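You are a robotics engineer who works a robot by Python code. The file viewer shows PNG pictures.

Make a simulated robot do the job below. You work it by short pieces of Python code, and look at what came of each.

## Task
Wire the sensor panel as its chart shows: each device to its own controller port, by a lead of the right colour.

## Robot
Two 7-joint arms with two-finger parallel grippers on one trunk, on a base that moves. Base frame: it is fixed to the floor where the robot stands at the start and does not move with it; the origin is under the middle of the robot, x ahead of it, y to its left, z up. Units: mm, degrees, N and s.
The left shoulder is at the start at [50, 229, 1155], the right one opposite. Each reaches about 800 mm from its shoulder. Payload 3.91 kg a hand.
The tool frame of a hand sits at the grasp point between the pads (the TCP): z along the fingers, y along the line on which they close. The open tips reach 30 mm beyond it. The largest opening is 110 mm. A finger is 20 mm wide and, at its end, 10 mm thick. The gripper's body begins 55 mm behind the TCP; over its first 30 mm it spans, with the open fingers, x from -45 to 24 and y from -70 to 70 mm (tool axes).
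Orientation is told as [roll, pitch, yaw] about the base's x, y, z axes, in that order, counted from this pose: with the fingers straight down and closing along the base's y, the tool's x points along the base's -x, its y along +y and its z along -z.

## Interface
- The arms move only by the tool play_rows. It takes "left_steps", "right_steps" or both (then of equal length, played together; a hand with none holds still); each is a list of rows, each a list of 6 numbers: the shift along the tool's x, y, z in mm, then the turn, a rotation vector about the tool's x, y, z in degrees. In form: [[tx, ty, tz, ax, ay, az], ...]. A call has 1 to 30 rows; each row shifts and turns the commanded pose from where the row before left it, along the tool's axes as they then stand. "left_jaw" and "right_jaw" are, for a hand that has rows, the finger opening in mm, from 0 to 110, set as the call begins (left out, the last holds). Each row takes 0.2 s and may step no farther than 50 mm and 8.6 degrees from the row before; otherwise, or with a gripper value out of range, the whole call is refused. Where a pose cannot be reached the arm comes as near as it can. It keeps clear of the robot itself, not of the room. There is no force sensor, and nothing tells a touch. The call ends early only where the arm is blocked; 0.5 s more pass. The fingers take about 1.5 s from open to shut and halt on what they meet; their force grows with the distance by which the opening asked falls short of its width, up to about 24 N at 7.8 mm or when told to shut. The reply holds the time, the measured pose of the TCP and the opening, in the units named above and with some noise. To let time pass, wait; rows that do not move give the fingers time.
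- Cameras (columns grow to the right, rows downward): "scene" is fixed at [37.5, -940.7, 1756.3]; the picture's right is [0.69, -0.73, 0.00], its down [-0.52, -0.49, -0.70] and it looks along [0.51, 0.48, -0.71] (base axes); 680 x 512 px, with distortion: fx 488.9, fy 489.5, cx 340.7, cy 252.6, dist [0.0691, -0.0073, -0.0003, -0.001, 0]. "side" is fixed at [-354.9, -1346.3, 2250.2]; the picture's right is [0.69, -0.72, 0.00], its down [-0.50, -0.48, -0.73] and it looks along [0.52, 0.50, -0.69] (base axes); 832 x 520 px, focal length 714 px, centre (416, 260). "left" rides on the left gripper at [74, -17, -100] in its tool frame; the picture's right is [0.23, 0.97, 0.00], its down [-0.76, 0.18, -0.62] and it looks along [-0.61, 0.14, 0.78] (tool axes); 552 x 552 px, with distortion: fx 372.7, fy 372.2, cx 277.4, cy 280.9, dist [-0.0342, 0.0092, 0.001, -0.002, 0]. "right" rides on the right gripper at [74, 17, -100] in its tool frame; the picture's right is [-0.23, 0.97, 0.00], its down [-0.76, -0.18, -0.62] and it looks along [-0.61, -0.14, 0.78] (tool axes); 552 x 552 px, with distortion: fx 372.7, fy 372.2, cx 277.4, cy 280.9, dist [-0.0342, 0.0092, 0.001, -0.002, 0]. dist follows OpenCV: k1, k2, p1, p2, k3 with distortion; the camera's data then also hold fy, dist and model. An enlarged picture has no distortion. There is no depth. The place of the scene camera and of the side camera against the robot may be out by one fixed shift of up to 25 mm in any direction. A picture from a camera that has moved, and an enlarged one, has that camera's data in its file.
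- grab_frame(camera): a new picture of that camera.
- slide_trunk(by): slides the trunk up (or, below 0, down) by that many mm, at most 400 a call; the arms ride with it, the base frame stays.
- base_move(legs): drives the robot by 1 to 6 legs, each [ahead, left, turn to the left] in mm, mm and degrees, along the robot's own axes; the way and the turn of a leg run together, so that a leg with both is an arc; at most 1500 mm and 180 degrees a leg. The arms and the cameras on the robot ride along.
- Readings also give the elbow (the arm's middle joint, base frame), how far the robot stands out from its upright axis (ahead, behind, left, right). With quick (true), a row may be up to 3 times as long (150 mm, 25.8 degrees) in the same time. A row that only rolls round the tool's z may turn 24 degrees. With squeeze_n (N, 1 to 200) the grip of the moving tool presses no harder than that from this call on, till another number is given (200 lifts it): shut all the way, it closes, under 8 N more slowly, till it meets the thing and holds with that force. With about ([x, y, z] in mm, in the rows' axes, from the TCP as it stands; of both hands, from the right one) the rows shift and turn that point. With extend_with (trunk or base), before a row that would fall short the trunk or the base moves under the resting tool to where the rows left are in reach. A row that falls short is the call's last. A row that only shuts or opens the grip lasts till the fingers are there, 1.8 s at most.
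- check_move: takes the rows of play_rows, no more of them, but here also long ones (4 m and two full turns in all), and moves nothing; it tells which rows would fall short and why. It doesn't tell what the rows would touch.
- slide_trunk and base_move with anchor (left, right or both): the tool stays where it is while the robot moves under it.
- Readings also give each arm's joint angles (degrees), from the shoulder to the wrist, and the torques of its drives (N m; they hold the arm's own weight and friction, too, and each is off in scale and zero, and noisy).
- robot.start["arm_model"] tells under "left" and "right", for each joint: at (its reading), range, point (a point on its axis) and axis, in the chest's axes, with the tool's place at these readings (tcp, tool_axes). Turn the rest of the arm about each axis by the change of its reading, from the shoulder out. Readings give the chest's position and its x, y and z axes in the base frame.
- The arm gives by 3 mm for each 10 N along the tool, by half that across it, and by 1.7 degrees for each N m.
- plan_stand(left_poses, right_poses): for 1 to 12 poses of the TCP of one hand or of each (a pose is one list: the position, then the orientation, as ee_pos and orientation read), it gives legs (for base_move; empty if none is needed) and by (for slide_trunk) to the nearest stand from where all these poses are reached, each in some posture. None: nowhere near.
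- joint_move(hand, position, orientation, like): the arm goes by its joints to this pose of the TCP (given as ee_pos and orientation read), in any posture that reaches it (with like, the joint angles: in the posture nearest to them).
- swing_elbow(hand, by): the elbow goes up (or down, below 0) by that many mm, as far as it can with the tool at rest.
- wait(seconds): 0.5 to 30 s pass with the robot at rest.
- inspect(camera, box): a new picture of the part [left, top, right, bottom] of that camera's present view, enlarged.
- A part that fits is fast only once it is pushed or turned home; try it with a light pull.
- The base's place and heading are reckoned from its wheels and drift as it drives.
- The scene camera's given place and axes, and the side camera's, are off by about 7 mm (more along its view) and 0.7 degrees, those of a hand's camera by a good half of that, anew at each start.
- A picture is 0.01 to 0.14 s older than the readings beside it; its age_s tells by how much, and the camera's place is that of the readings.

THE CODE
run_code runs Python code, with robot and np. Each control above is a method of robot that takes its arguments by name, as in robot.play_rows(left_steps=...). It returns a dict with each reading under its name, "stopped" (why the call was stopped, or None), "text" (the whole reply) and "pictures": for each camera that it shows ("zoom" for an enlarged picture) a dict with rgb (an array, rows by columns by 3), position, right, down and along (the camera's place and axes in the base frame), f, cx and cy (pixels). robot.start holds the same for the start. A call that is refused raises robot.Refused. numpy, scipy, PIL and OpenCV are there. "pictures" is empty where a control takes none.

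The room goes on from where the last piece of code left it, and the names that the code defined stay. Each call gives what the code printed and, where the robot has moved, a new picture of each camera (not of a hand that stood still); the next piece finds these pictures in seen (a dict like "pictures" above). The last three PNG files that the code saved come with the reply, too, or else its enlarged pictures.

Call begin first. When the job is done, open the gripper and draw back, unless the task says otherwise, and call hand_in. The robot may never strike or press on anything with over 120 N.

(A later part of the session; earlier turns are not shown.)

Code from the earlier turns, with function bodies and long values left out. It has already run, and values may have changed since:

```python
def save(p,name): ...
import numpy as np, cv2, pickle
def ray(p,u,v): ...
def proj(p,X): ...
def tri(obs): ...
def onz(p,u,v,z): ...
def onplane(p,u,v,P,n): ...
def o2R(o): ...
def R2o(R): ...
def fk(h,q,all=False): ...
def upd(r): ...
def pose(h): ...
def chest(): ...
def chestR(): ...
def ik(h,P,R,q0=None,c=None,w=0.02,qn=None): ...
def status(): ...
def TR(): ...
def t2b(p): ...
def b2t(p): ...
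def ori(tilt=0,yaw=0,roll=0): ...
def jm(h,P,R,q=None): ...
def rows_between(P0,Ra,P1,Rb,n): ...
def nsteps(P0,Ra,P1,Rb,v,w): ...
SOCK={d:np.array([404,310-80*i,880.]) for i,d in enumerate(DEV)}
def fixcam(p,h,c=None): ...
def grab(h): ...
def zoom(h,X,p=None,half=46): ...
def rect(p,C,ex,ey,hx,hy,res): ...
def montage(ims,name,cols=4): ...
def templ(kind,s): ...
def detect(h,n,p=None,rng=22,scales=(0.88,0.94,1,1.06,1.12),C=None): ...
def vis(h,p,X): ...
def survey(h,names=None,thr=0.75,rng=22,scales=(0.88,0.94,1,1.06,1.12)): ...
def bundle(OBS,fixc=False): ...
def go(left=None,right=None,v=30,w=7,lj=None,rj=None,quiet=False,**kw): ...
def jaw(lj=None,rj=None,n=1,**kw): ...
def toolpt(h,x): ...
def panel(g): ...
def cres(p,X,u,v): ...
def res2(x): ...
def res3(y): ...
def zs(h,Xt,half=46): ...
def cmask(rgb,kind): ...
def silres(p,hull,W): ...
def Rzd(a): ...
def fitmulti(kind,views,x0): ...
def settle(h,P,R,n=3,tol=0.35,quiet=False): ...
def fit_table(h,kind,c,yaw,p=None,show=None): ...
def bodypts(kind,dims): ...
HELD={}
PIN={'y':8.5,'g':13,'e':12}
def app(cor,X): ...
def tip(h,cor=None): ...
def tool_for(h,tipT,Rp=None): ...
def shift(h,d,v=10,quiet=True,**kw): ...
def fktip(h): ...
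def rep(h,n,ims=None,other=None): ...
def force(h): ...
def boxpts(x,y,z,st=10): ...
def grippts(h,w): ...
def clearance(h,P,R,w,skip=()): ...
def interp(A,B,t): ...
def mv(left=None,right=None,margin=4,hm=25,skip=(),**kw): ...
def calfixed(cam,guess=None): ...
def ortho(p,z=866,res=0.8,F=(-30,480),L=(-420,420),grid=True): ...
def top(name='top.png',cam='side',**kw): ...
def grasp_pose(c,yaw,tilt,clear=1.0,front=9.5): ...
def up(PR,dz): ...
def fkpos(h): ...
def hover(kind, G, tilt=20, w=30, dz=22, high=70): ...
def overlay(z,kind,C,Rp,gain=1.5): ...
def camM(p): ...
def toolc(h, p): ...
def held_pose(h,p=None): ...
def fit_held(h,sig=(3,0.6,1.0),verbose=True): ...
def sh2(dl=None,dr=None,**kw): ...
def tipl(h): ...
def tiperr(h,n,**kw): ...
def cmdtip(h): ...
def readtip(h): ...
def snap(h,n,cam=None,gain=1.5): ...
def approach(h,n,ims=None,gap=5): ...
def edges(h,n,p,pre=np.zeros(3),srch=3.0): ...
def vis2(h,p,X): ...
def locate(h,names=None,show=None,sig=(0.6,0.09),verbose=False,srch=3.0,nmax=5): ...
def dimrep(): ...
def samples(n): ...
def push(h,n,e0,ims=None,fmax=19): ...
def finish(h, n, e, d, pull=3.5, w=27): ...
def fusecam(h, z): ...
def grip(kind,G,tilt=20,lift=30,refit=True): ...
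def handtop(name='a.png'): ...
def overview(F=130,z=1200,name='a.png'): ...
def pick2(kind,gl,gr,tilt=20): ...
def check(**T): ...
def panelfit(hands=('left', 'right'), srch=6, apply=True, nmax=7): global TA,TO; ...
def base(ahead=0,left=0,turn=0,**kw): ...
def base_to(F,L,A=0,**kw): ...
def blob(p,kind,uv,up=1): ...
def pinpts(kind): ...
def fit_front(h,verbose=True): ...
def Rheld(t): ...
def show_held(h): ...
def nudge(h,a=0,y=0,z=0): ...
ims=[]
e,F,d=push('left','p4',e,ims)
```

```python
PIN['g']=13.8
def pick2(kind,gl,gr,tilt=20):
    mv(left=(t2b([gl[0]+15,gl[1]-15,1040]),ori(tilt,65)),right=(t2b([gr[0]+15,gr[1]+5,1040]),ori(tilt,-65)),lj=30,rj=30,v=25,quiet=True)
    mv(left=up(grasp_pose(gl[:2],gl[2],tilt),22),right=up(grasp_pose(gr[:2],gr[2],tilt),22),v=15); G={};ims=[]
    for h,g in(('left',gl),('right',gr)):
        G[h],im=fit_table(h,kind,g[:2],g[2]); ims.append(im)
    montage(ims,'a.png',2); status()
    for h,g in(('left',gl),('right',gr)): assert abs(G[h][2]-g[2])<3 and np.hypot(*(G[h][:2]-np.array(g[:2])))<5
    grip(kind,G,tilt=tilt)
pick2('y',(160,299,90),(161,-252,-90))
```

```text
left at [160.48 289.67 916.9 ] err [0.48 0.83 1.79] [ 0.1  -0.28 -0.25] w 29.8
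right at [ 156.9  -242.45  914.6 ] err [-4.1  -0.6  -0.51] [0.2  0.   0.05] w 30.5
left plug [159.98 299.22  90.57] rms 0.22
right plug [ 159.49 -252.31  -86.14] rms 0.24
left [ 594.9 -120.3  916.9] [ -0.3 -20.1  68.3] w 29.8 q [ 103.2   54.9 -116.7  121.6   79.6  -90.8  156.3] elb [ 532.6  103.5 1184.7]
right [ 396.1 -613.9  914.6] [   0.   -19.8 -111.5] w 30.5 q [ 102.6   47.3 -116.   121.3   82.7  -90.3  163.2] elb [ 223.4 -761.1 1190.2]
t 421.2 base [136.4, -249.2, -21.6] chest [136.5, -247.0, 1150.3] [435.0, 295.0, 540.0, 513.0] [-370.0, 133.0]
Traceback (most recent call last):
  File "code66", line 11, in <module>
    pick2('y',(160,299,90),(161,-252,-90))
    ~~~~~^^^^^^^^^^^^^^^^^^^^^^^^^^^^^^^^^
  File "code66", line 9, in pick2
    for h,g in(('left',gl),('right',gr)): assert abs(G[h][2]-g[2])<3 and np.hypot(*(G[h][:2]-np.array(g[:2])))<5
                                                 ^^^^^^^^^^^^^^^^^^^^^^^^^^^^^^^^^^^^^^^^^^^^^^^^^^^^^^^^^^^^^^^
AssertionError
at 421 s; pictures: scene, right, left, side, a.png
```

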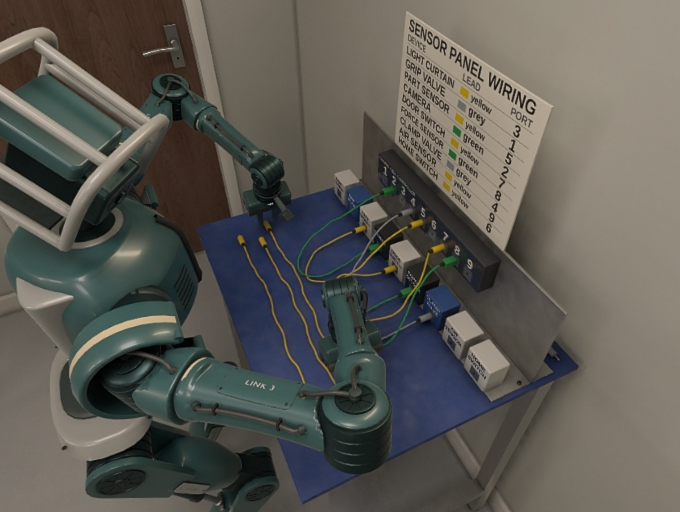

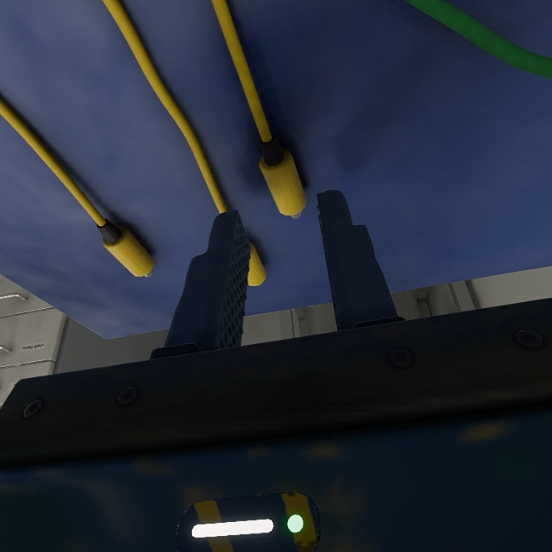

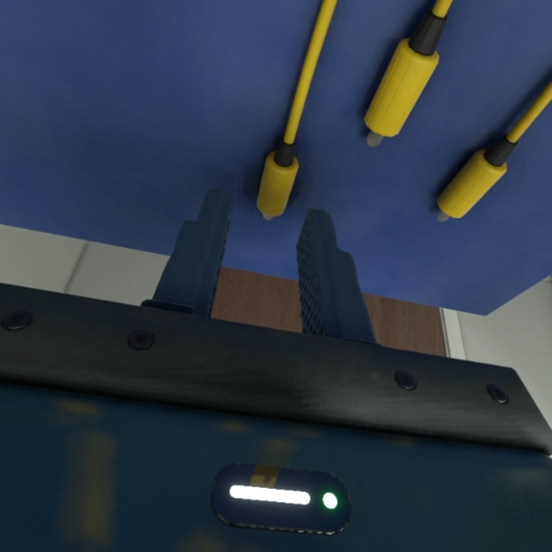

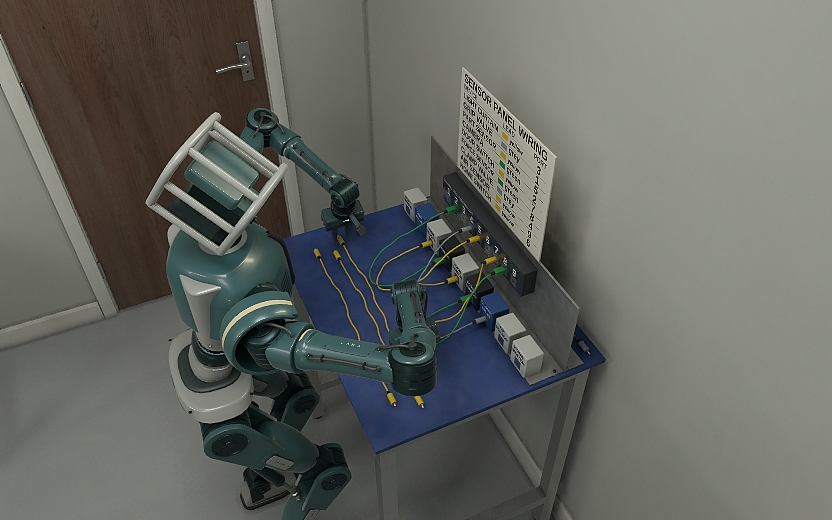

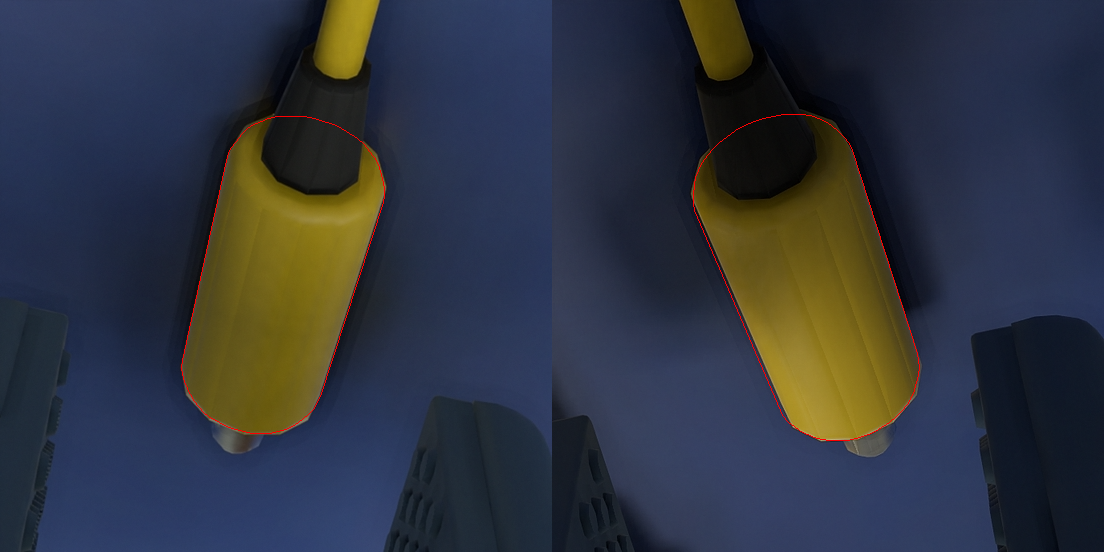

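```python
G={'left':np.array([159.98,299.22,90.57]),'right':np.array([159.49,-252.31,-86.14])}
grip('y',G)
mv(left=(t2b([150,275,1020]),ori(20,65)),right=(t2b([150,-230,1020]),ori(20,-65)),v=20,quiet=True)
mv(left=(t2b([190,130,1140]),ori(20,10)),right=(t2b([190,-230,1140]),ori(20,-5)),v=20,quiet=True)
base_to(-207,-50,-12); panelfit(); panelfit(srch=2); status()
```

```text
left at [158.86 288.6  893.5 ] err [0.72 0.51 1.12] [ 0.1  -0.37 -0.36] w 29.8
right at [ 158.44 -239.8   892.8 ] err [-4.93 -0.41 -0.4 ] [ 0.11 -0.09 -0.07] w 30.5
left plug [158.4  299.77  90.41] rms 0.28
left plug in tool [-1.45 -0.01 29.15] dz -0.5805688880701837
right plug [ 159.99 -251.08  -85.74] rms 0.28
right plug in tool [-1.71  0.1  28.32] dz -0.48808982232189924
widths 12.3 12.5
left held [-0.71 -0.02 28.49] delta [-0.92 -0.02  0.36 -0.83 -0.06] cost 3.4
right held [-0.96 -0.04 27.79] delta [-0.88 -0.04  0.24 -0.6  -0.12] cost 3.4
base in table frame [-213.36  -51.41] -12.25
panelfit [1.22 1.89 0.15] inliers 100 of 150 per-cam [-0.23 -0.1  -0.23 -0.11  0.05 -0.05  0.23  0.11  0.09 -0.01 -0.04  0.04]
panelfit [-0.14 -0.29  0.05] inliers 123 of 151 per-cam [ 0.01 -0.2  -0.29 -0.09  0.06 -0.03 -0.01  0.2   0.2   0.03 -0.06  0.05]
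left [ 534.  -418.9 1140.7] [  0.1 -20.2 -23.8] w 12.3 q [123.   38.  -94.2 116.2 100.3 -92.4  87.1] elb [ 567.5 -109.9 1292.6]
right [ 332.4 -717.9 1139.7] [  0.1 -20.  -38.6] w 12.5 q [123.8  58.7 -95.3 121.2  98.9 -93.3  67. ] elb [  20.6 -810.9 1250.7]
t 431.9 base [121.9, -300.2, -33.8] chest [124.0, -299.1, 1155.6] [433.0, 295.0, 464.0, 545.0] [-374.0, 129.0]
at 432 s; pictures: scene, right, left, side, b.png
```

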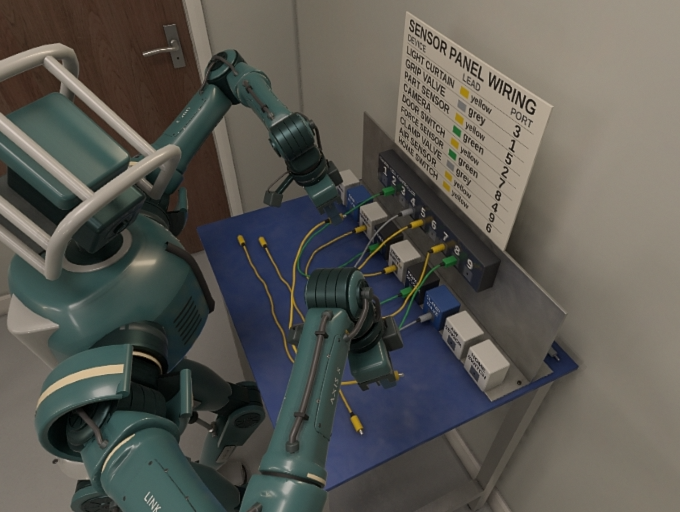

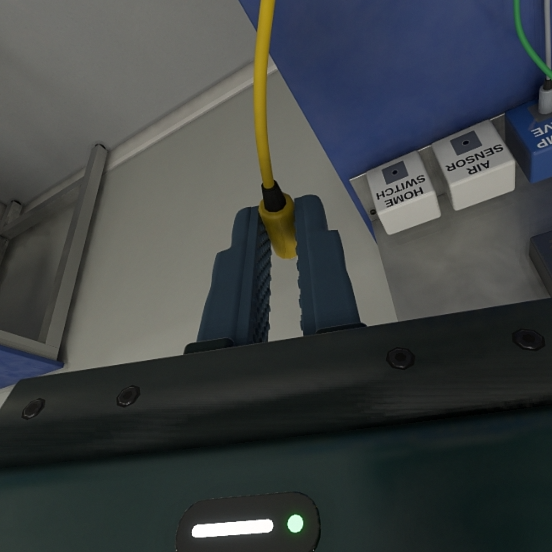

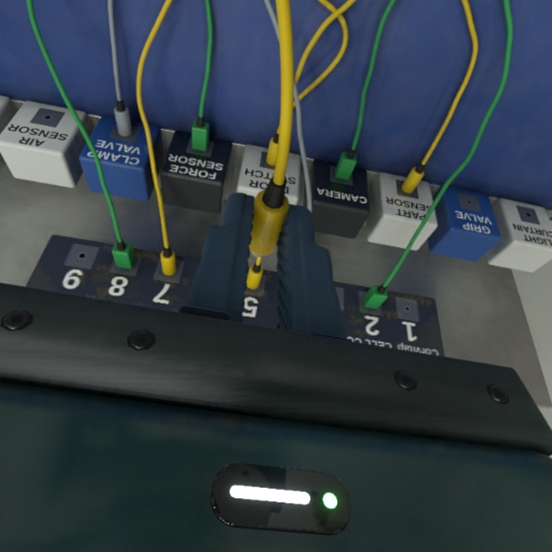

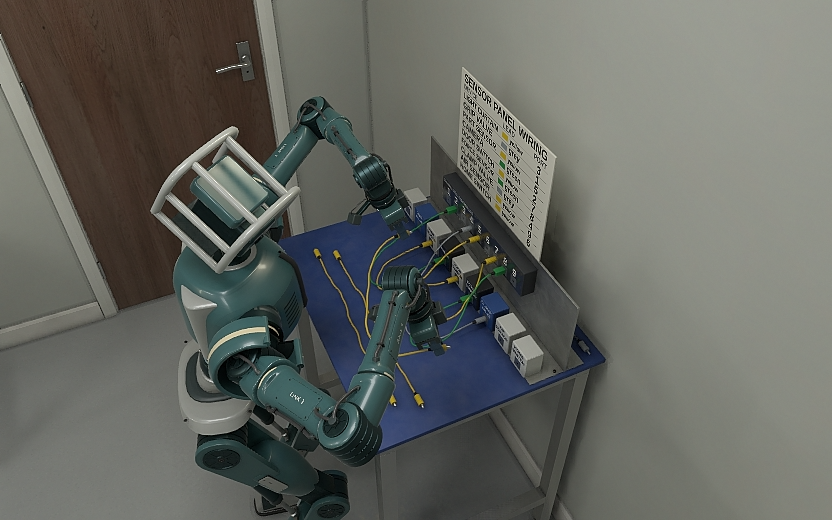

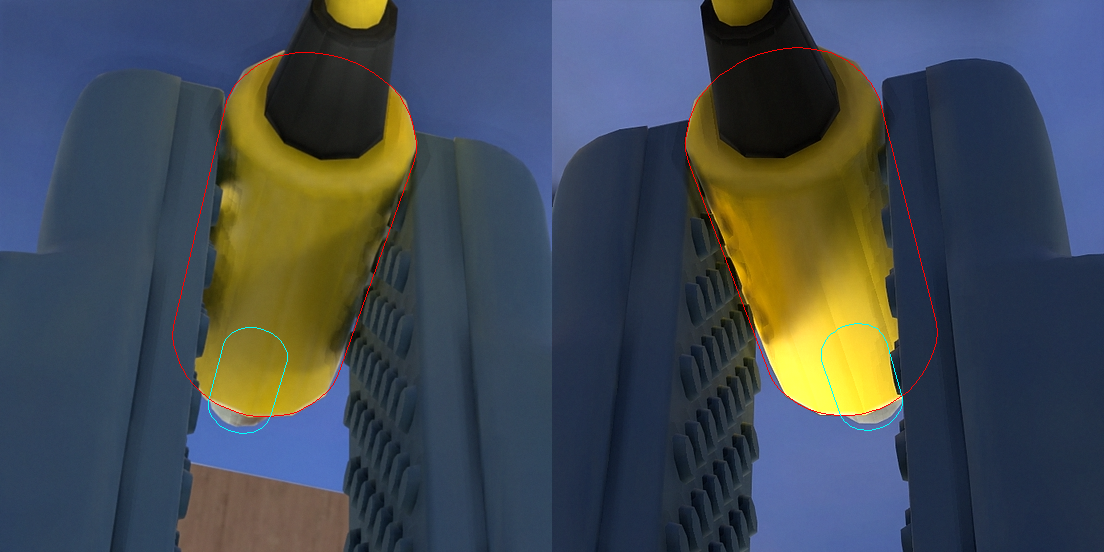

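```python
HELD['left']=dict(kind='y',c=np.array([-1.45,0,29.0]),R=Rheld(20.3)); HELD['right']=dict(kind='y',c=np.array([-1.71,0,28.2]),R=Rheld(20.0))
ims=[cv2.resize(fit_front(h),(368,368)) for h in('left','right')]
mv(left=(t2b([210,20,1090]),ori(20,0)),right=(t2b([270,-300,1000]),ori(20,0)),v=20,quiet=True)
mv(right=tool_for('right',SOCK['air']+[-50,-50,5]),v=15,quiet=True)
mv(right=tool_for('right',SOCK['air']+[-45,0,3]),left=(t2b([210,40,1080]),ori(20,0)),v=10,quiet=True)
e=approach('right','air',ims); montage(ims,'a.png')
assert np.hypot(e[1],e[2])<1
e,F,d=push('right','air',e,ims); montage(ims,'a.png')
```

```text
left held [-1.24  0.   28.92] along [-0.22] rms 0.06
right held [-1.2   0.   28.01] along [-0.54] rms 0.06
right locate {'air': 14, 'clamp': 16, 'home': 28} [0.12 0.67 0.31] [-0.04 -0.04  0.01] rms 0.08 of 62
 far [-22.32   1.16   0.23] ang [-0.11  0.18  0.17]
 near [-4.9   0.32  0.17] {'air': 11, 'clamp': 17, 'home': 26} cmd [-4.68 -0.81 -0.16]
 push -1.9 vis [-2.63  0.01  0.2 ] 50 read [-3.43  0.02  0.03] F [ 0.21  0.44 -0.78]
 push 1.1 vis [0.65 0.05 0.14] 45 read [ 0.43 -1.08 -0.27] F [ 2.39  1.22 -2.87]
 push 4.1 vis [2.05 0.1  0.08] 49 read [ 2.69 -0.86 -0.23] F [ 4.07  0.86 -2.53]
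 push 7.1 vis [3.69 0.09 0.  ] 46 read [ 2.8  -0.62 -0.04] F [ 7.04  0.81 -2.85]
 push 10.1 vis [ 4.66  0.1  -0.01] 45 read [ 6.11  0.31 -1.16] F [10.02  0.15 -1.43]
 push 12.1 vis [7.99 0.12 0.02] 45 read [ 7.88 -0.51  0.4 ] F [ 8.01  0.66 -1.34]
 push 14.1 vis [8.81 0.06 0.05] 48 read [ 9.27 -0.05 -0.16] F [10.03 -0.2  -1.45]
 push 16.1 vis [8.86 0.09 0.03] 47 read [ 9.32 -0.04 -0.23] F [13.52  0.65 -1.19]
 push 18.1 vis [ 8.93  0.14 -0.06] 46 read [ 9.26 -0.03 -0.26] F [17.36  1.22 -0.73]
 push 20.1 vis [ 9.48  0.14 -0.25] 45 read [ 9.8  -0.11 -0.77] F [20.82  1.07 -2.22]
at 447 s; pictures: scene, right, left, side, a.png
```

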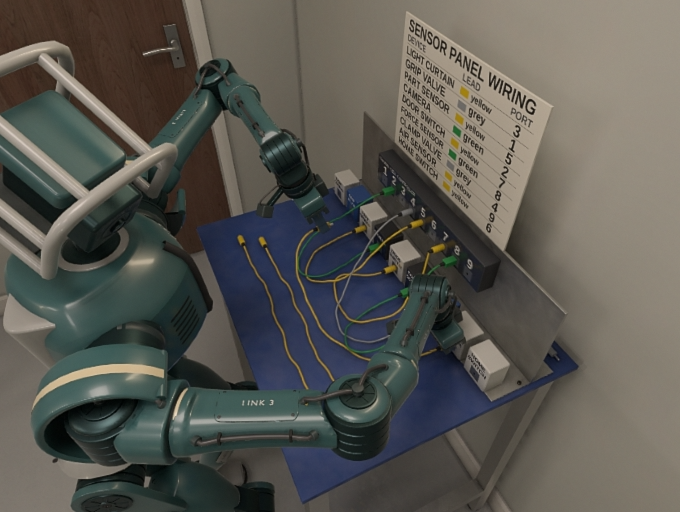

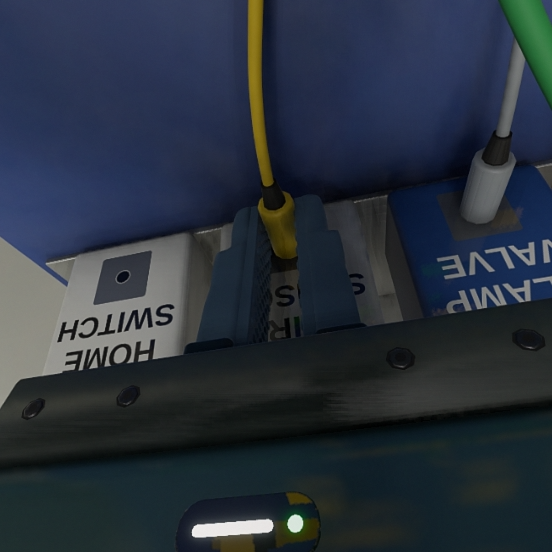

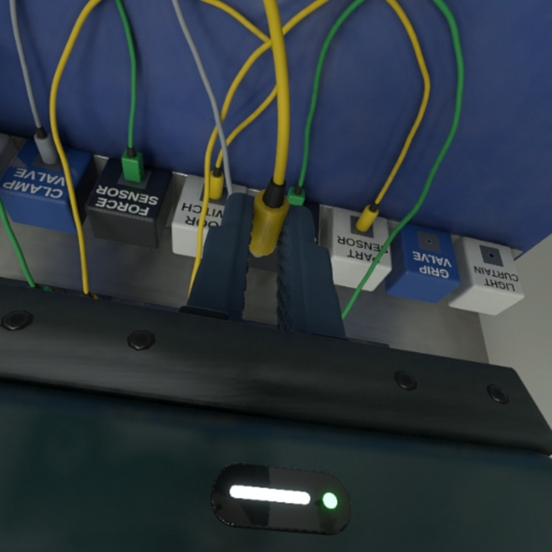

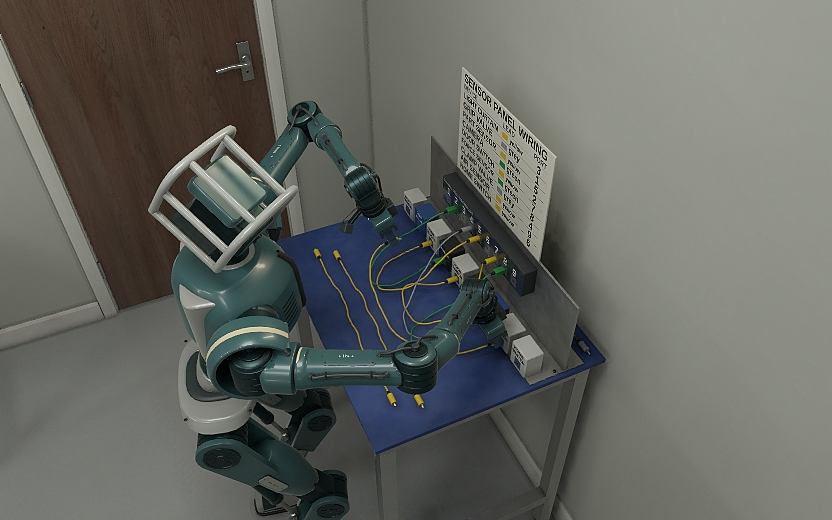

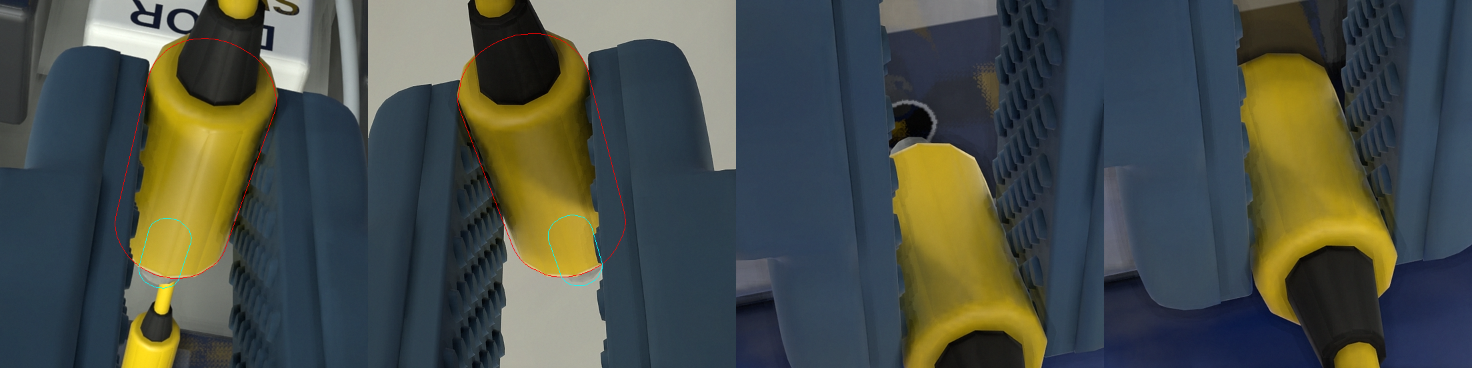

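```python
ims=[show_held('right')]; ims.append(fit_front('right')); montage(ims,'a.png',2)
e,u,_=tiperr('right','air'); print(e)
```

```text
right held [-0.95  0.   27.92] along [-0.26] rms 0.08
[ 9.21  0.14 -0.24]
at 447 s; pictures: a.png
```

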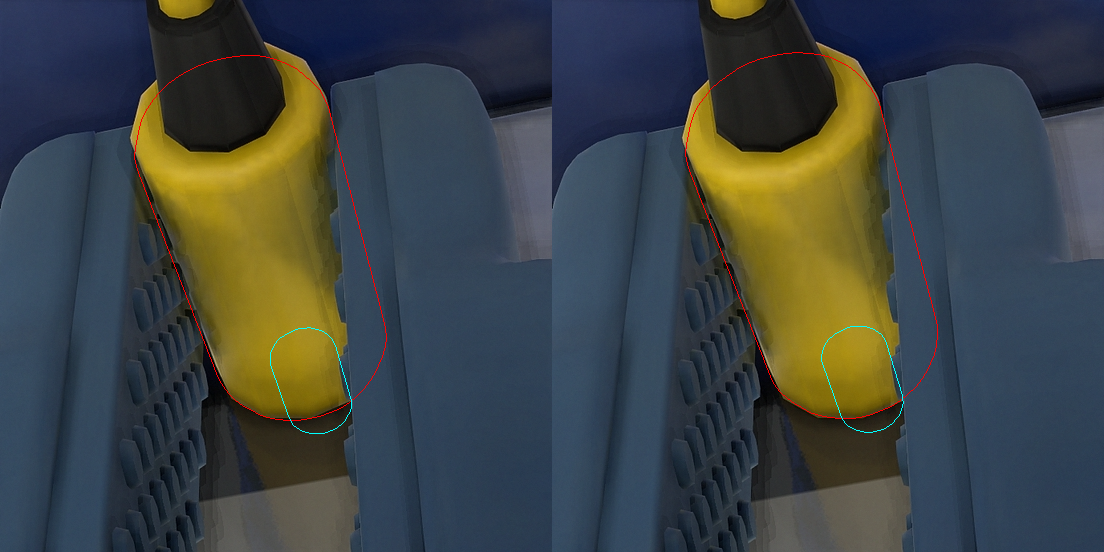

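```python
assert finish('right','air',e,d,pull=2.0,w=24)
sh2(dr=[-25,-70,25],v=12,quiet=True)
mv(right=(t2b([230,-440,1100]),ori(20,-10)),v=20,quiet=True)
mv(left=(t2b([270,-170,1120]),ori(20,0)),v=20,quiet=True)
check(left=tool_for('left',SOCK['p9']+[20,0,0]))
mv(left=tool_for('left',SOCK['p9']-[55,10,-8]),v=20,quiet=True)
ims=[cv2.resize(show_held('left'),(368,368))]
e=approach('left','p9',ims); montage(ims,'a.png'); status()
```

```text
pull: depth [9.56 0.09 0.12] F [-3.52  1.01 -0.16]
 press: depth [9.59 0.11 0.03] F [ 6.56  1.11 -0.55]
widths 12.3 24.6
every row is in reach
left locate {'p9': 13, 'p8': 3, 'p7': 8, 'p6': 19, 'clamp': 10} [-0.15  0.14  0.78] [-0.06 -0.03  0.03] rms 0.11 of 96
 far [-23.06  -0.6    0.55] ang [-0.04  0.04  0.1 ]
 near [-4.74  0.27 -1.39] {'p9': 5, 'p8': 6, 'p7': 11, 'p6': 11, 'clamp': 10} cmd [-3.94  0.42 -0.38]
 near [-4.73 -0.24  1.03] {'p9': 7, 'p8': 3, 'p7': 8, 'p6': 15, 'clamp': 9} cmd [-4.12  0.23  0.59]
 near [-5.07  0.3   0.21] {'p9': 7, 'p8': 4, 'p7': 9, 'p6': 14, 'clamp': 10} cmd [-4.31  0.4  -0.13]
left [ 650.9 -645.1 1038.1] [ -0.1 -20.2 -21.7] w 12.3 q [ 101.8   -1.1 -101.    48.7   88.4  -79.7   62.3] elb [ 531.6 -326.3 1211.9]
right [ 388.5 -823.5 1099.3] [  0.2 -20.  -31.6] w 24.6 q [113.9  57.6 -98.6 100.4  91.8 -83.9  40.6] elb [  35.8 -818.5 1226.4]
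t 466.4 base [121.9, -300.2, -33.8] chest [123.6, -299.3, 1153.8] [656.0, 295.0, 295.0, 546.0] [-374.0, 129.0]
at 466 s; pictures: scene, right, left, side, a.png
```

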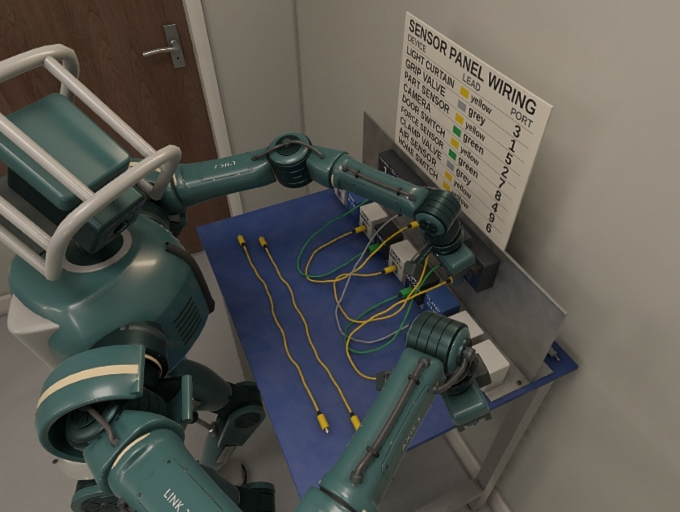

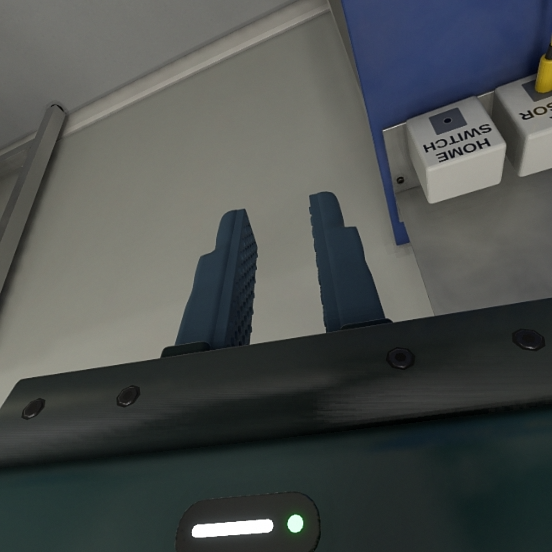

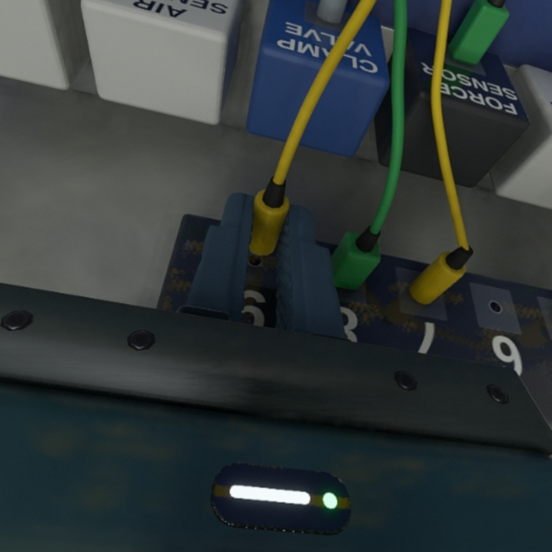

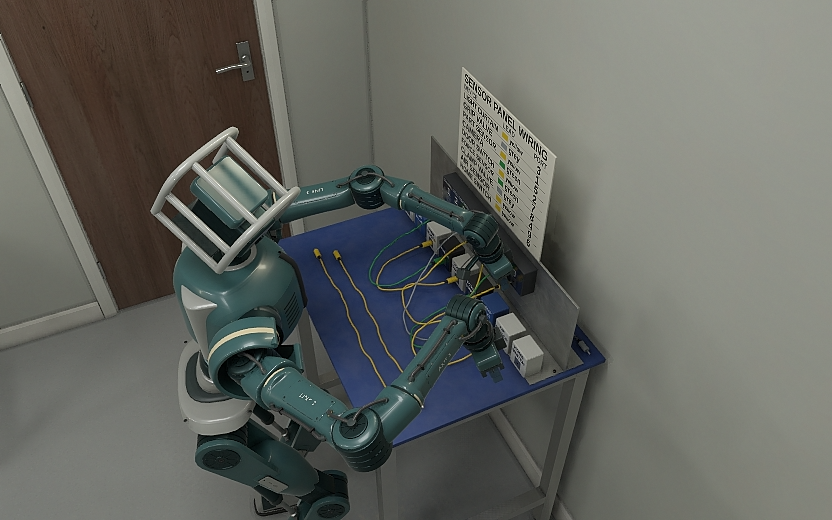

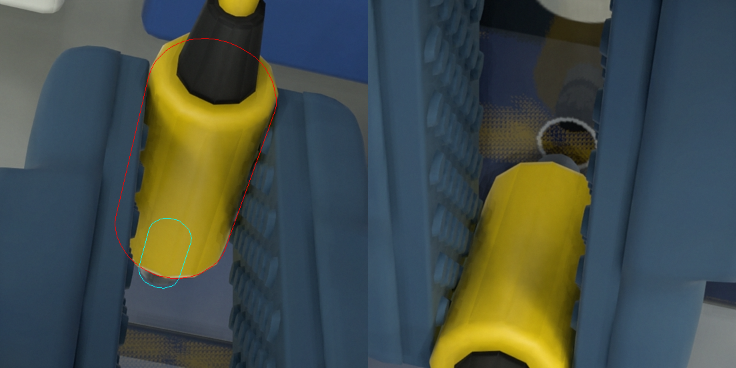

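```python
ims=[]; e,F,d=push('left','p9',e,ims,fmax=16); montage(ims,'b.png')
assert e[0]>7.6 and finish('left','p9',e,d,pull=2.0,w=24)
mv(left=(t2b([320,-160,1160]),ori(20,0)),v=20,quiet=True)
mv(left=(t2b([250,130,1160]),ori(25,-10)),right=(t2b([180,-300,1160]),ori(25,-10)),lj=110,rj=110,v=25,quiet=True)
base_to(-310,-10,0); panelfit(); panelfit(srch=2)
overview(F=80); status()
```

```text
push -2.1 vis [-1.62 -0.04 -1.18] 40 read [-2.05 -1.16 -1.04] F [ 0.65 -0.16 -0.91]
 push 0.9 vis [ 1.1   0.33 -1.36] 38 read [ 0.16 -0.91 -0.84] F [ 1.39 -1.23 -0.04]
 push 3.9 vis [ 2.82  0.43 -0.42] 34 read [ 3.46 -1.21 -0.91] F [ 3.52 -1.51  0.37]
 push 6.9 vis [ 5.33  1.7  -2.03] 28 read [ 4.51  0.27 -1.73] F [ 7.21 -3.2   0.15]
 push 9.9 vis [ 5.36  0.43 -1.57] 44 read [ 4.13  0.13 -0.6 ] F [10.6  -3.54 -0.42]
 push 11.9 vis [ 7.77  0.42 -1.51] 45 read [ 7.9   0.13 -0.5 ] F [10.02 -4.73 -0.67]
 push 13.9 vis [ 9.81  0.41 -1.51] 48 read [ 9.24 -0.52 -0.5 ] F [ 9.79 -4.15 -0.87]
 push 15.9 vis [ 9.91  0.43 -1.56] 45 read [ 9.36 -0.53 -0.42] F [15.01 -5.41 -1.28]
 push 17.9 vis [ 9.94  0.4  -1.61] 44 read [ 9.36 -0.55 -0.44] F [17.24 -5.51 -0.84]
 pull: depth [ 9.97  0.52 -1.47] F [-1.71 -0.77  1.06]
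 press: depth [ 9.94  0.44 -1.45] F [10.03 -3.19  1.71]
widths 24.1 24.6
base in table frame [-316.03  -19.21] 0.25
panelfit [-1.66 -2.9  -0.18] inliers 187 of 277 per-cam [ 0.15 -0.17  0.36 -0.04 -0.    0.01 -0.16  0.16  0.26  0.03 -0.1   0.02]
panelfit [0.17 0.17 0.  ] inliers 215 of 276 per-cam [-0.05 -0.08  0.48 -0.05  0.   -0.01  0.05  0.08  0.14  0.03 -0.07  0.01]
left [ 476.5 -199.8 1200.9] [ -0.2   0.  -21.6] w 109.6 q [ 124.6   43.9  -90.6  101.1  119.9 -107.3   61.4] elb [ 426.9   78.4 1291.5]
right [ 352.3 -518.8 1199.9] [ -0.1  -0.2 -21.7] w 109.9 q [ 123.6   38.6  -89.3  100.   120.4 -105.9   66.4] elb [ 138.7 -707.  1300.6]
t 487.6 base [37.5, -231.3, -21.5] chest [40.3, -232.6, 1157.4] [441.0, 295.0, 491.0, 467.0] [-376.0, 127.0]
at 488 s; pictures: scene, right, left, side, b.png, a.png
```

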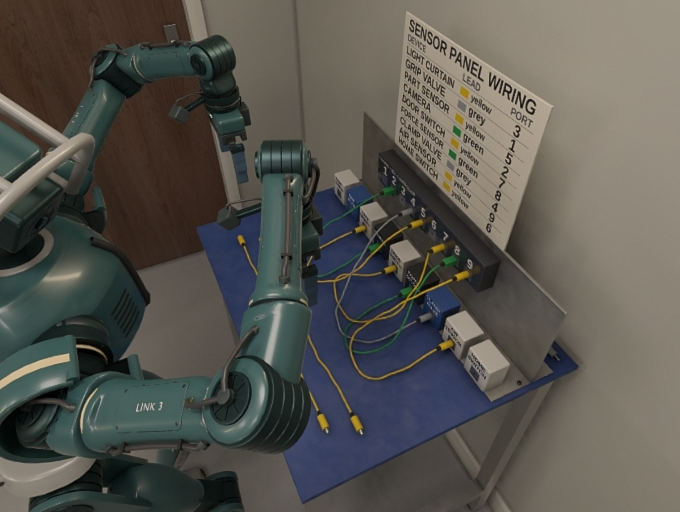

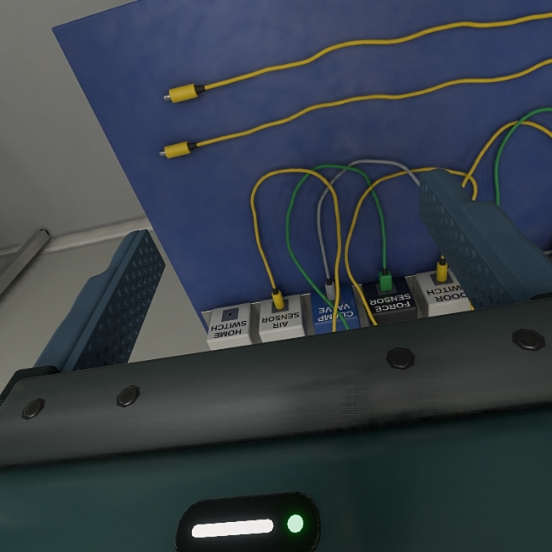

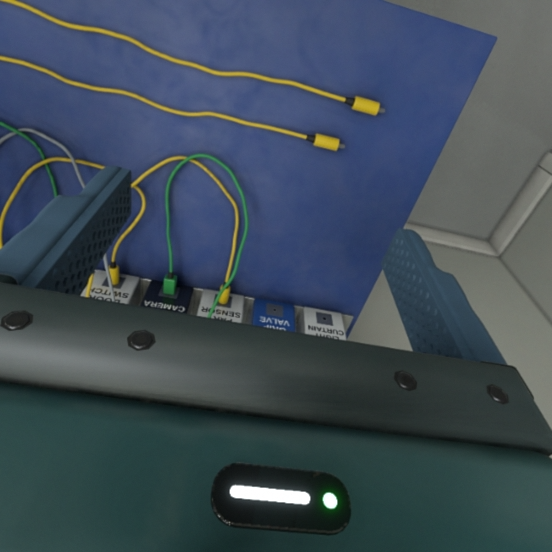

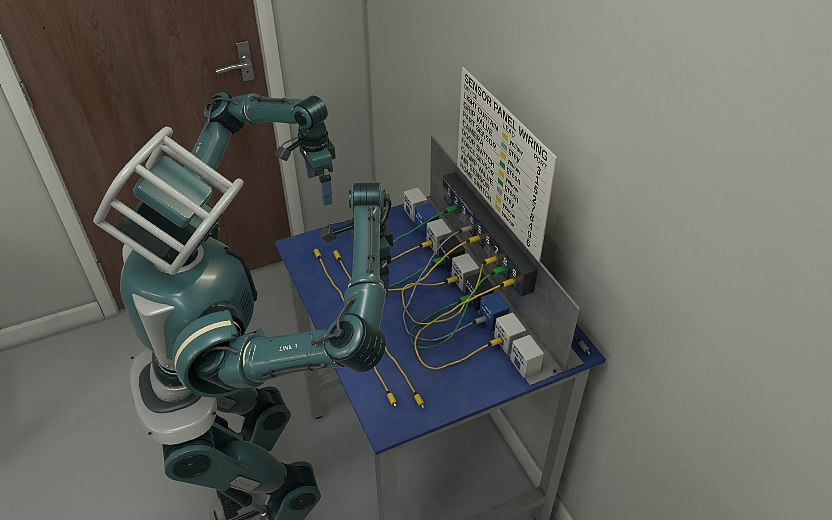

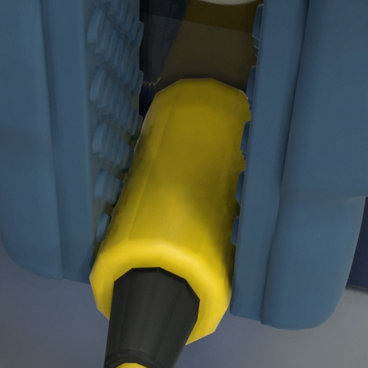

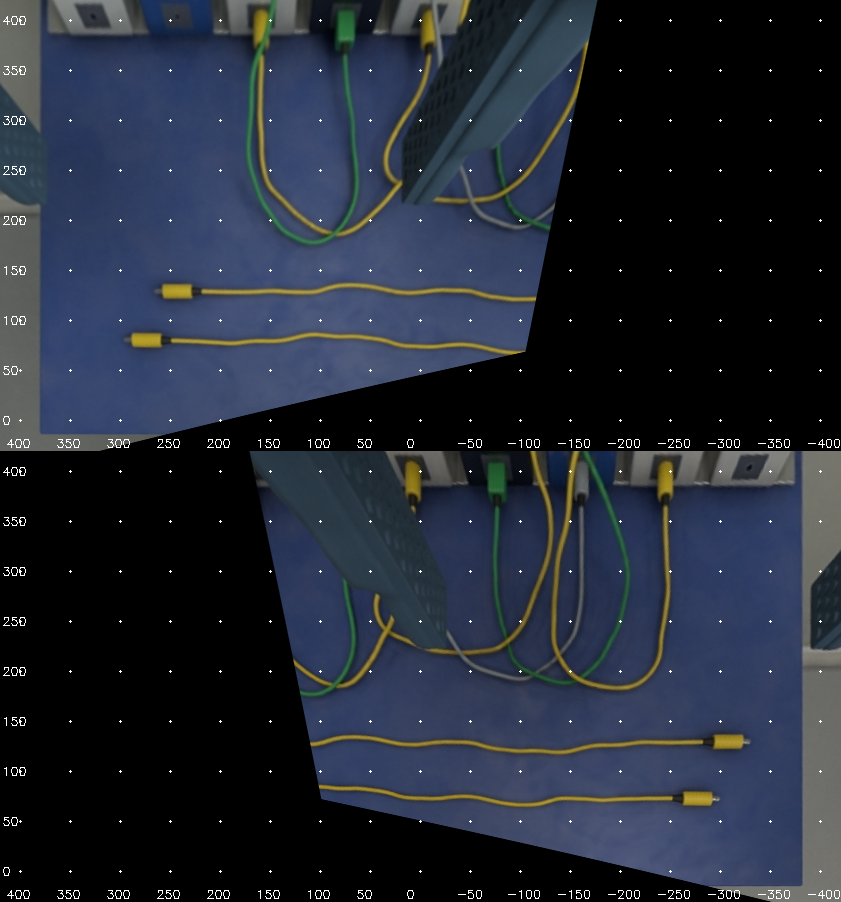

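```python
def fit_held(h): return fit_front(h)
def pick2(kind,gl,gr,tilt=20):
    mv(left=(t2b([gl[0]+15,gl[1]-15,1040]),ori(tilt,65)),right=(t2b([gr[0]+15,gr[1]+5,1040]),ori(tilt,-65)),lj=30,rj=30,v=25,quiet=True)
    mv(left=up(grasp_pose(gl[:2],gl[2],tilt),22),right=up(grasp_pose(gr[:2],gr[2],tilt),22),v=15); G={};ims=[]
    for h,g in(('left',gl),('right',gr)):
        G[h],im=fit_table(h,kind,g[:2],g[2]); ims.append(im)
    montage(ims,'a.png',2); status()
    for h,g in(('left',gl),('right',gr)): assert abs(G[h][2]-g[2])<6 and np.hypot(*(G[h][:2]-np.array(g[:2])))<5
    grip(kind,G,tilt=tilt)
pick2('y',(129,243,90),(129,-308,-90))
mv(left=(t2b([110,220,1020]),ori(20,65)),right=(t2b([110,-285,1020]),ori(20,-65)),v=20,quiet=True)
mv(left=(t2b([100,130,1140]),ori(20,10)),right=(t2b([100,-220,1140]),ori(20,0)),v=20,quiet=True)
base_to(-212,-45,-7); panelfit(); panelfit(srch=2); status()
```

```text
left at [128.8 234.3 915.8] err [-0.2   1.46  0.69] [ 0.2  -0.   -0.13] w 30.0
right at [ 129.56 -297.69  915.5 ] err [0.56 0.15 0.39] [ 0.1  -0.09 -0.29] w 29.8
left plug [128.87 242.64  89.96] rms 0.22
right plug [ 129.83 -305.57  -90.03] rms 0.21
left [ 546.  -159.2  915.8] [  0.  -20.2  68.3] w 30.0 q [ 101.9   41.5 -116.9  105.2   84.2  -87.2  152.4] elb [ 467.2   53.8 1196. ]
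right [ 351.1 -654.2  915.5] [   0.1  -19.9 -111.9] w 29.8 q [ 101.6   47.  -116.4  106.4   82.2  -87.8  149.7] elb [ 130.4 -741.3 1192.4]
t 493.0 base [37.5, -231.4, -21.5] chest [40.8, -232.3, 1157.2] [502.0, 295.0, 492.0, 514.0] [-376.0, 127.0]
left at [126.99 232.62 893.7 ] err [-0.16  0.3   0.76] [ 0.2  -0.   -0.19] w 30.0
right at [ 129.28 -293.71  894.3 ] err [-0.37  0.11  1.4 ] [ 0.1  -0.19 -0.12] w 29.8
left plug [127.75 245.09  89.96] rms 0.25
left plug in tool [-1.49 -1.1  28.91] dz -0.2892441196221171
right plug [ 130.13 -306.13  -89.89] rms 0.22
right plug in tool [-0.76  0.23 28.8 ] dz -0.00031274573248083474
widths 12.5 12.4
left held [-1.59  0.   28.95] along [0.12] rms 0.08
right held [-1.71  0.   29.14] along [1.01] rms 0.07
base in table frame [-207.36  -48.52] -6.93
panelfit [ 0.67 -0.2   0.08] inliers 169 of 243 per-cam [-0.01 -0.   -0.04 -0.02 -0.04  0.05  0.01 -0.    0.31 -0.01 -0.07 -0.05]
panelfit [ 0.01 -0.09  0.02] inliers 181 of 239 per-cam [ 0.02  0.12 -0.03 -0.02 -0.04  0.04 -0.02 -0.12  0.35  0.02 -0.06 -0.04]
left [ 559.5 -367.1 1139.7] [ -0.2 -20.1 -18.7] w 12.9 q [123.7  41.8 -96.1 116.9  99.7 -91.4  83.7] elb [ 550.2  -48.8 1289.8]
right [ 391.7 -673.7 1140.6] [  0.  -20.1 -28.9] w 12.4 q [124.1  53.8 -96.3 119.8  99.6 -90.4  65.8] elb [  91.1 -811.9 1267.5]
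t 503.9 base [129.4, -298.6, -28.5] chest [125.6, -298.0, 1156.6] [439.0, 295.0, 482.0, 528.0] [-376.0, 127.0]
at 504 s; pictures: scene, right, left, side, a.png, b.png
```

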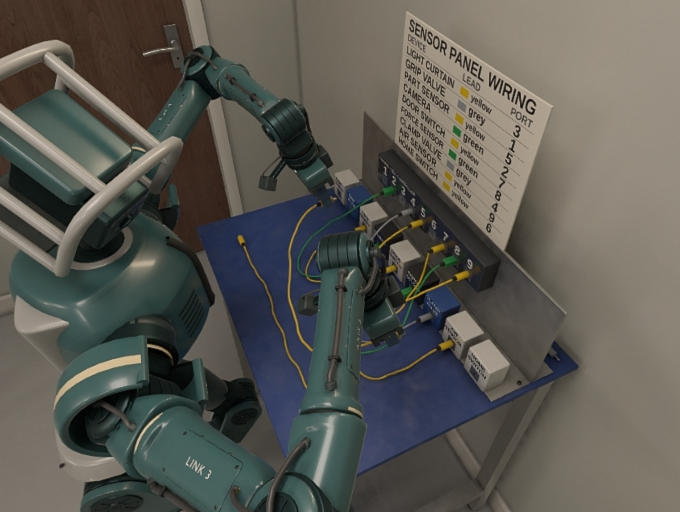

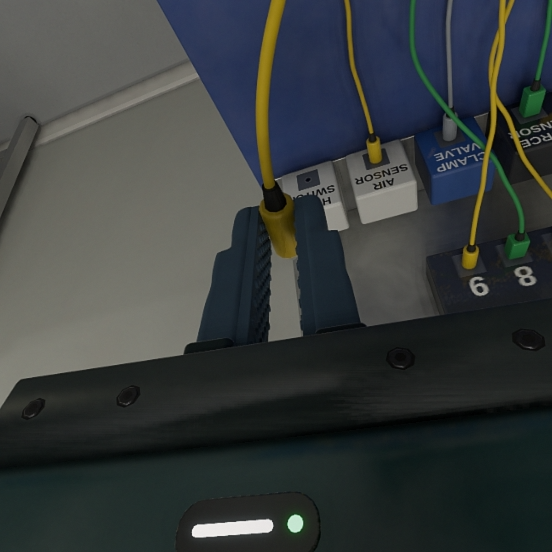

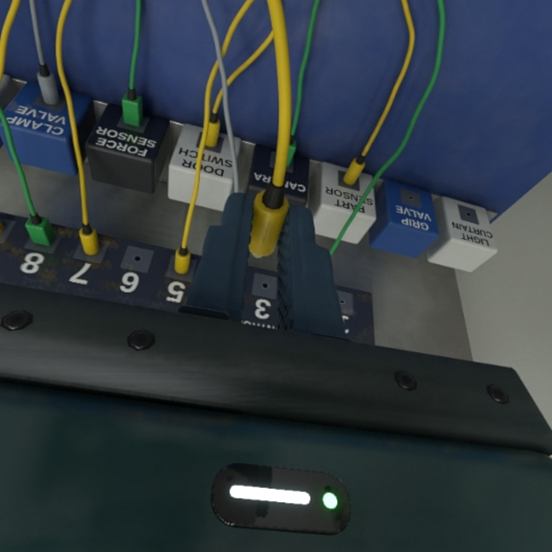

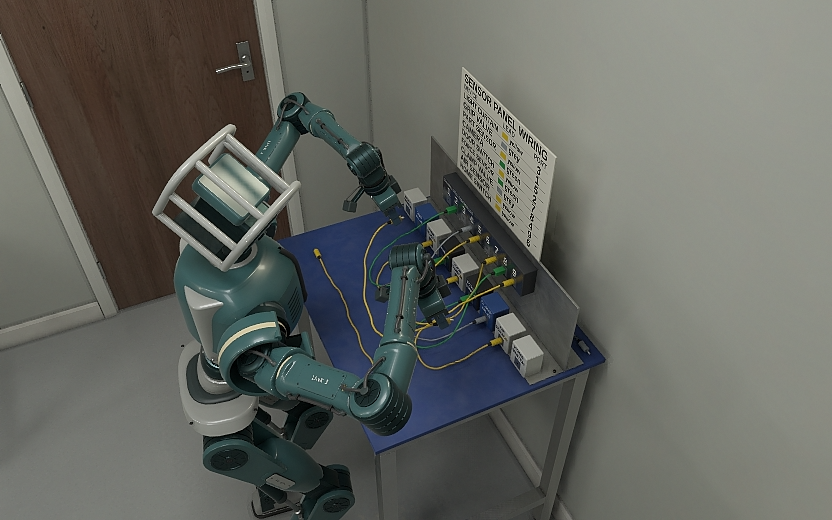

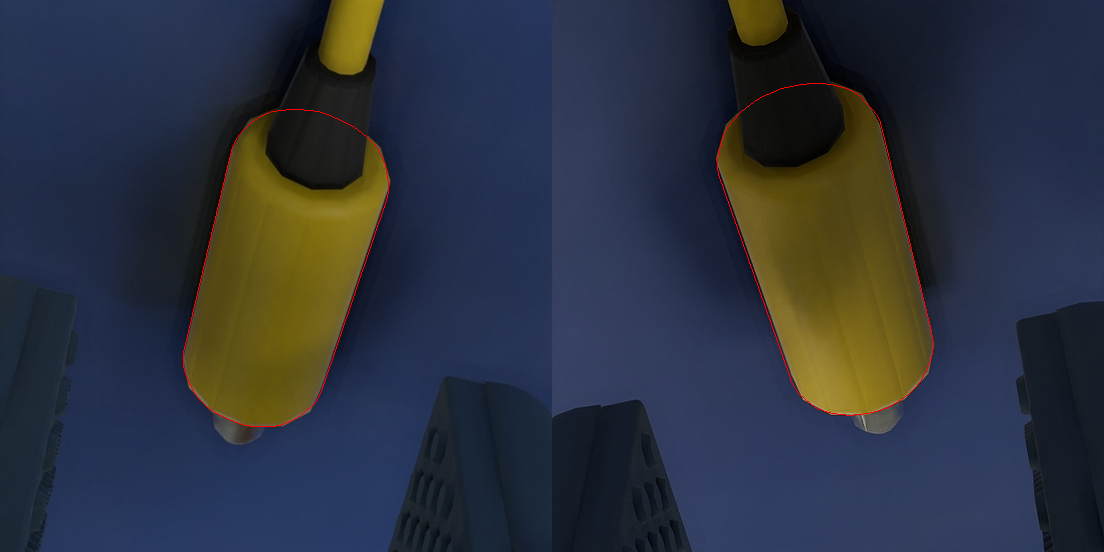

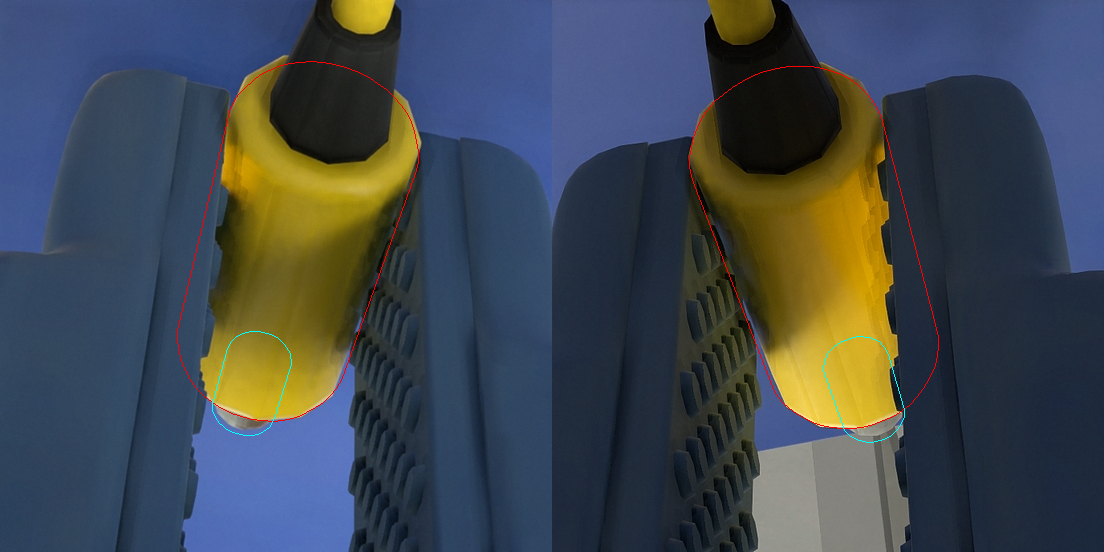

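```python
mv(left=(t2b([220,-30,1090]),ori(20,0)),right=(t2b([270,-330,1000]),ori(20,0)),v=20,quiet=True)
mv(right=tool_for('right',SOCK['home']+[-50,0,5]),v=15,quiet=True)
ims=[cv2.resize(show_held('right'),(368,368))]
e=approach('right','home',ims); montage(ims,'a.png')
assert np.hypot(e[1],e[2])<1
e,F,d=push('right','home',e,ims,fmax=16); montage(ims,'a.png')
```

```text
right locate {'home': 11, 'air': 16} [-0.16 -0.27  0.59] [-0.05 -0.04 -0.01] rms 0.04 of 32
 far [-23.54  -1.24  -0.12] ang [ 0.07 -0.04  0.01]
 near [-4.18  0.14  0.13] {'home': 10, 'air': 17} cmd [-3.46  0.87  0.08]
 push -1.2 vis [-0.51  0.23  0.47] 27 read [-2.16  0.36 -0.09] F [ 0.12  0.73 -0.2 ]
 push 1.8 vis [1.21 0.49 0.14] 23 read [0.79 1.76 0.35] F [ 1.82  0.67 -0.05]
 push 4.8 vis [3.38 0.48 0.1 ] 22 read [ 2.73 -0.06 -0.27] F [ 4.88 -0.32 -0.09]
 push 7.8 vis [3.75 0.19 0.46] 21 read [3.89 0.42 1.07] F [ 7.44 -0.08 -0.2 ]
 push 10.8 vis [7.66 0.07 0.25] 21 read [ 6.49  0.32 -1.73] F [ 8.26  0.17 -0.69]
 push 12.8 vis [8.78 0.24 0.03] 20 read [8.97 0.87 0.47] F [ 8.22 -0.17 -0.22]
 push 14.8 vis [8.83 0.2  0.03] 19 read [8.95 0.69 0.39] F [10.39 -0.57 -0.31]
 push 16.8 vis [8.64 0.11 0.16] 19 read [9.   0.89 0.32] F [14.52 -0.82 -0.5 ]
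 push 18.8 vis [ 8.87  0.18 -0.04] 19 read [9.03 0.74 0.18] F [16.48 -0.61 -0.  ]
at 517 s; pictures: scene, right, left, side, a.png
```

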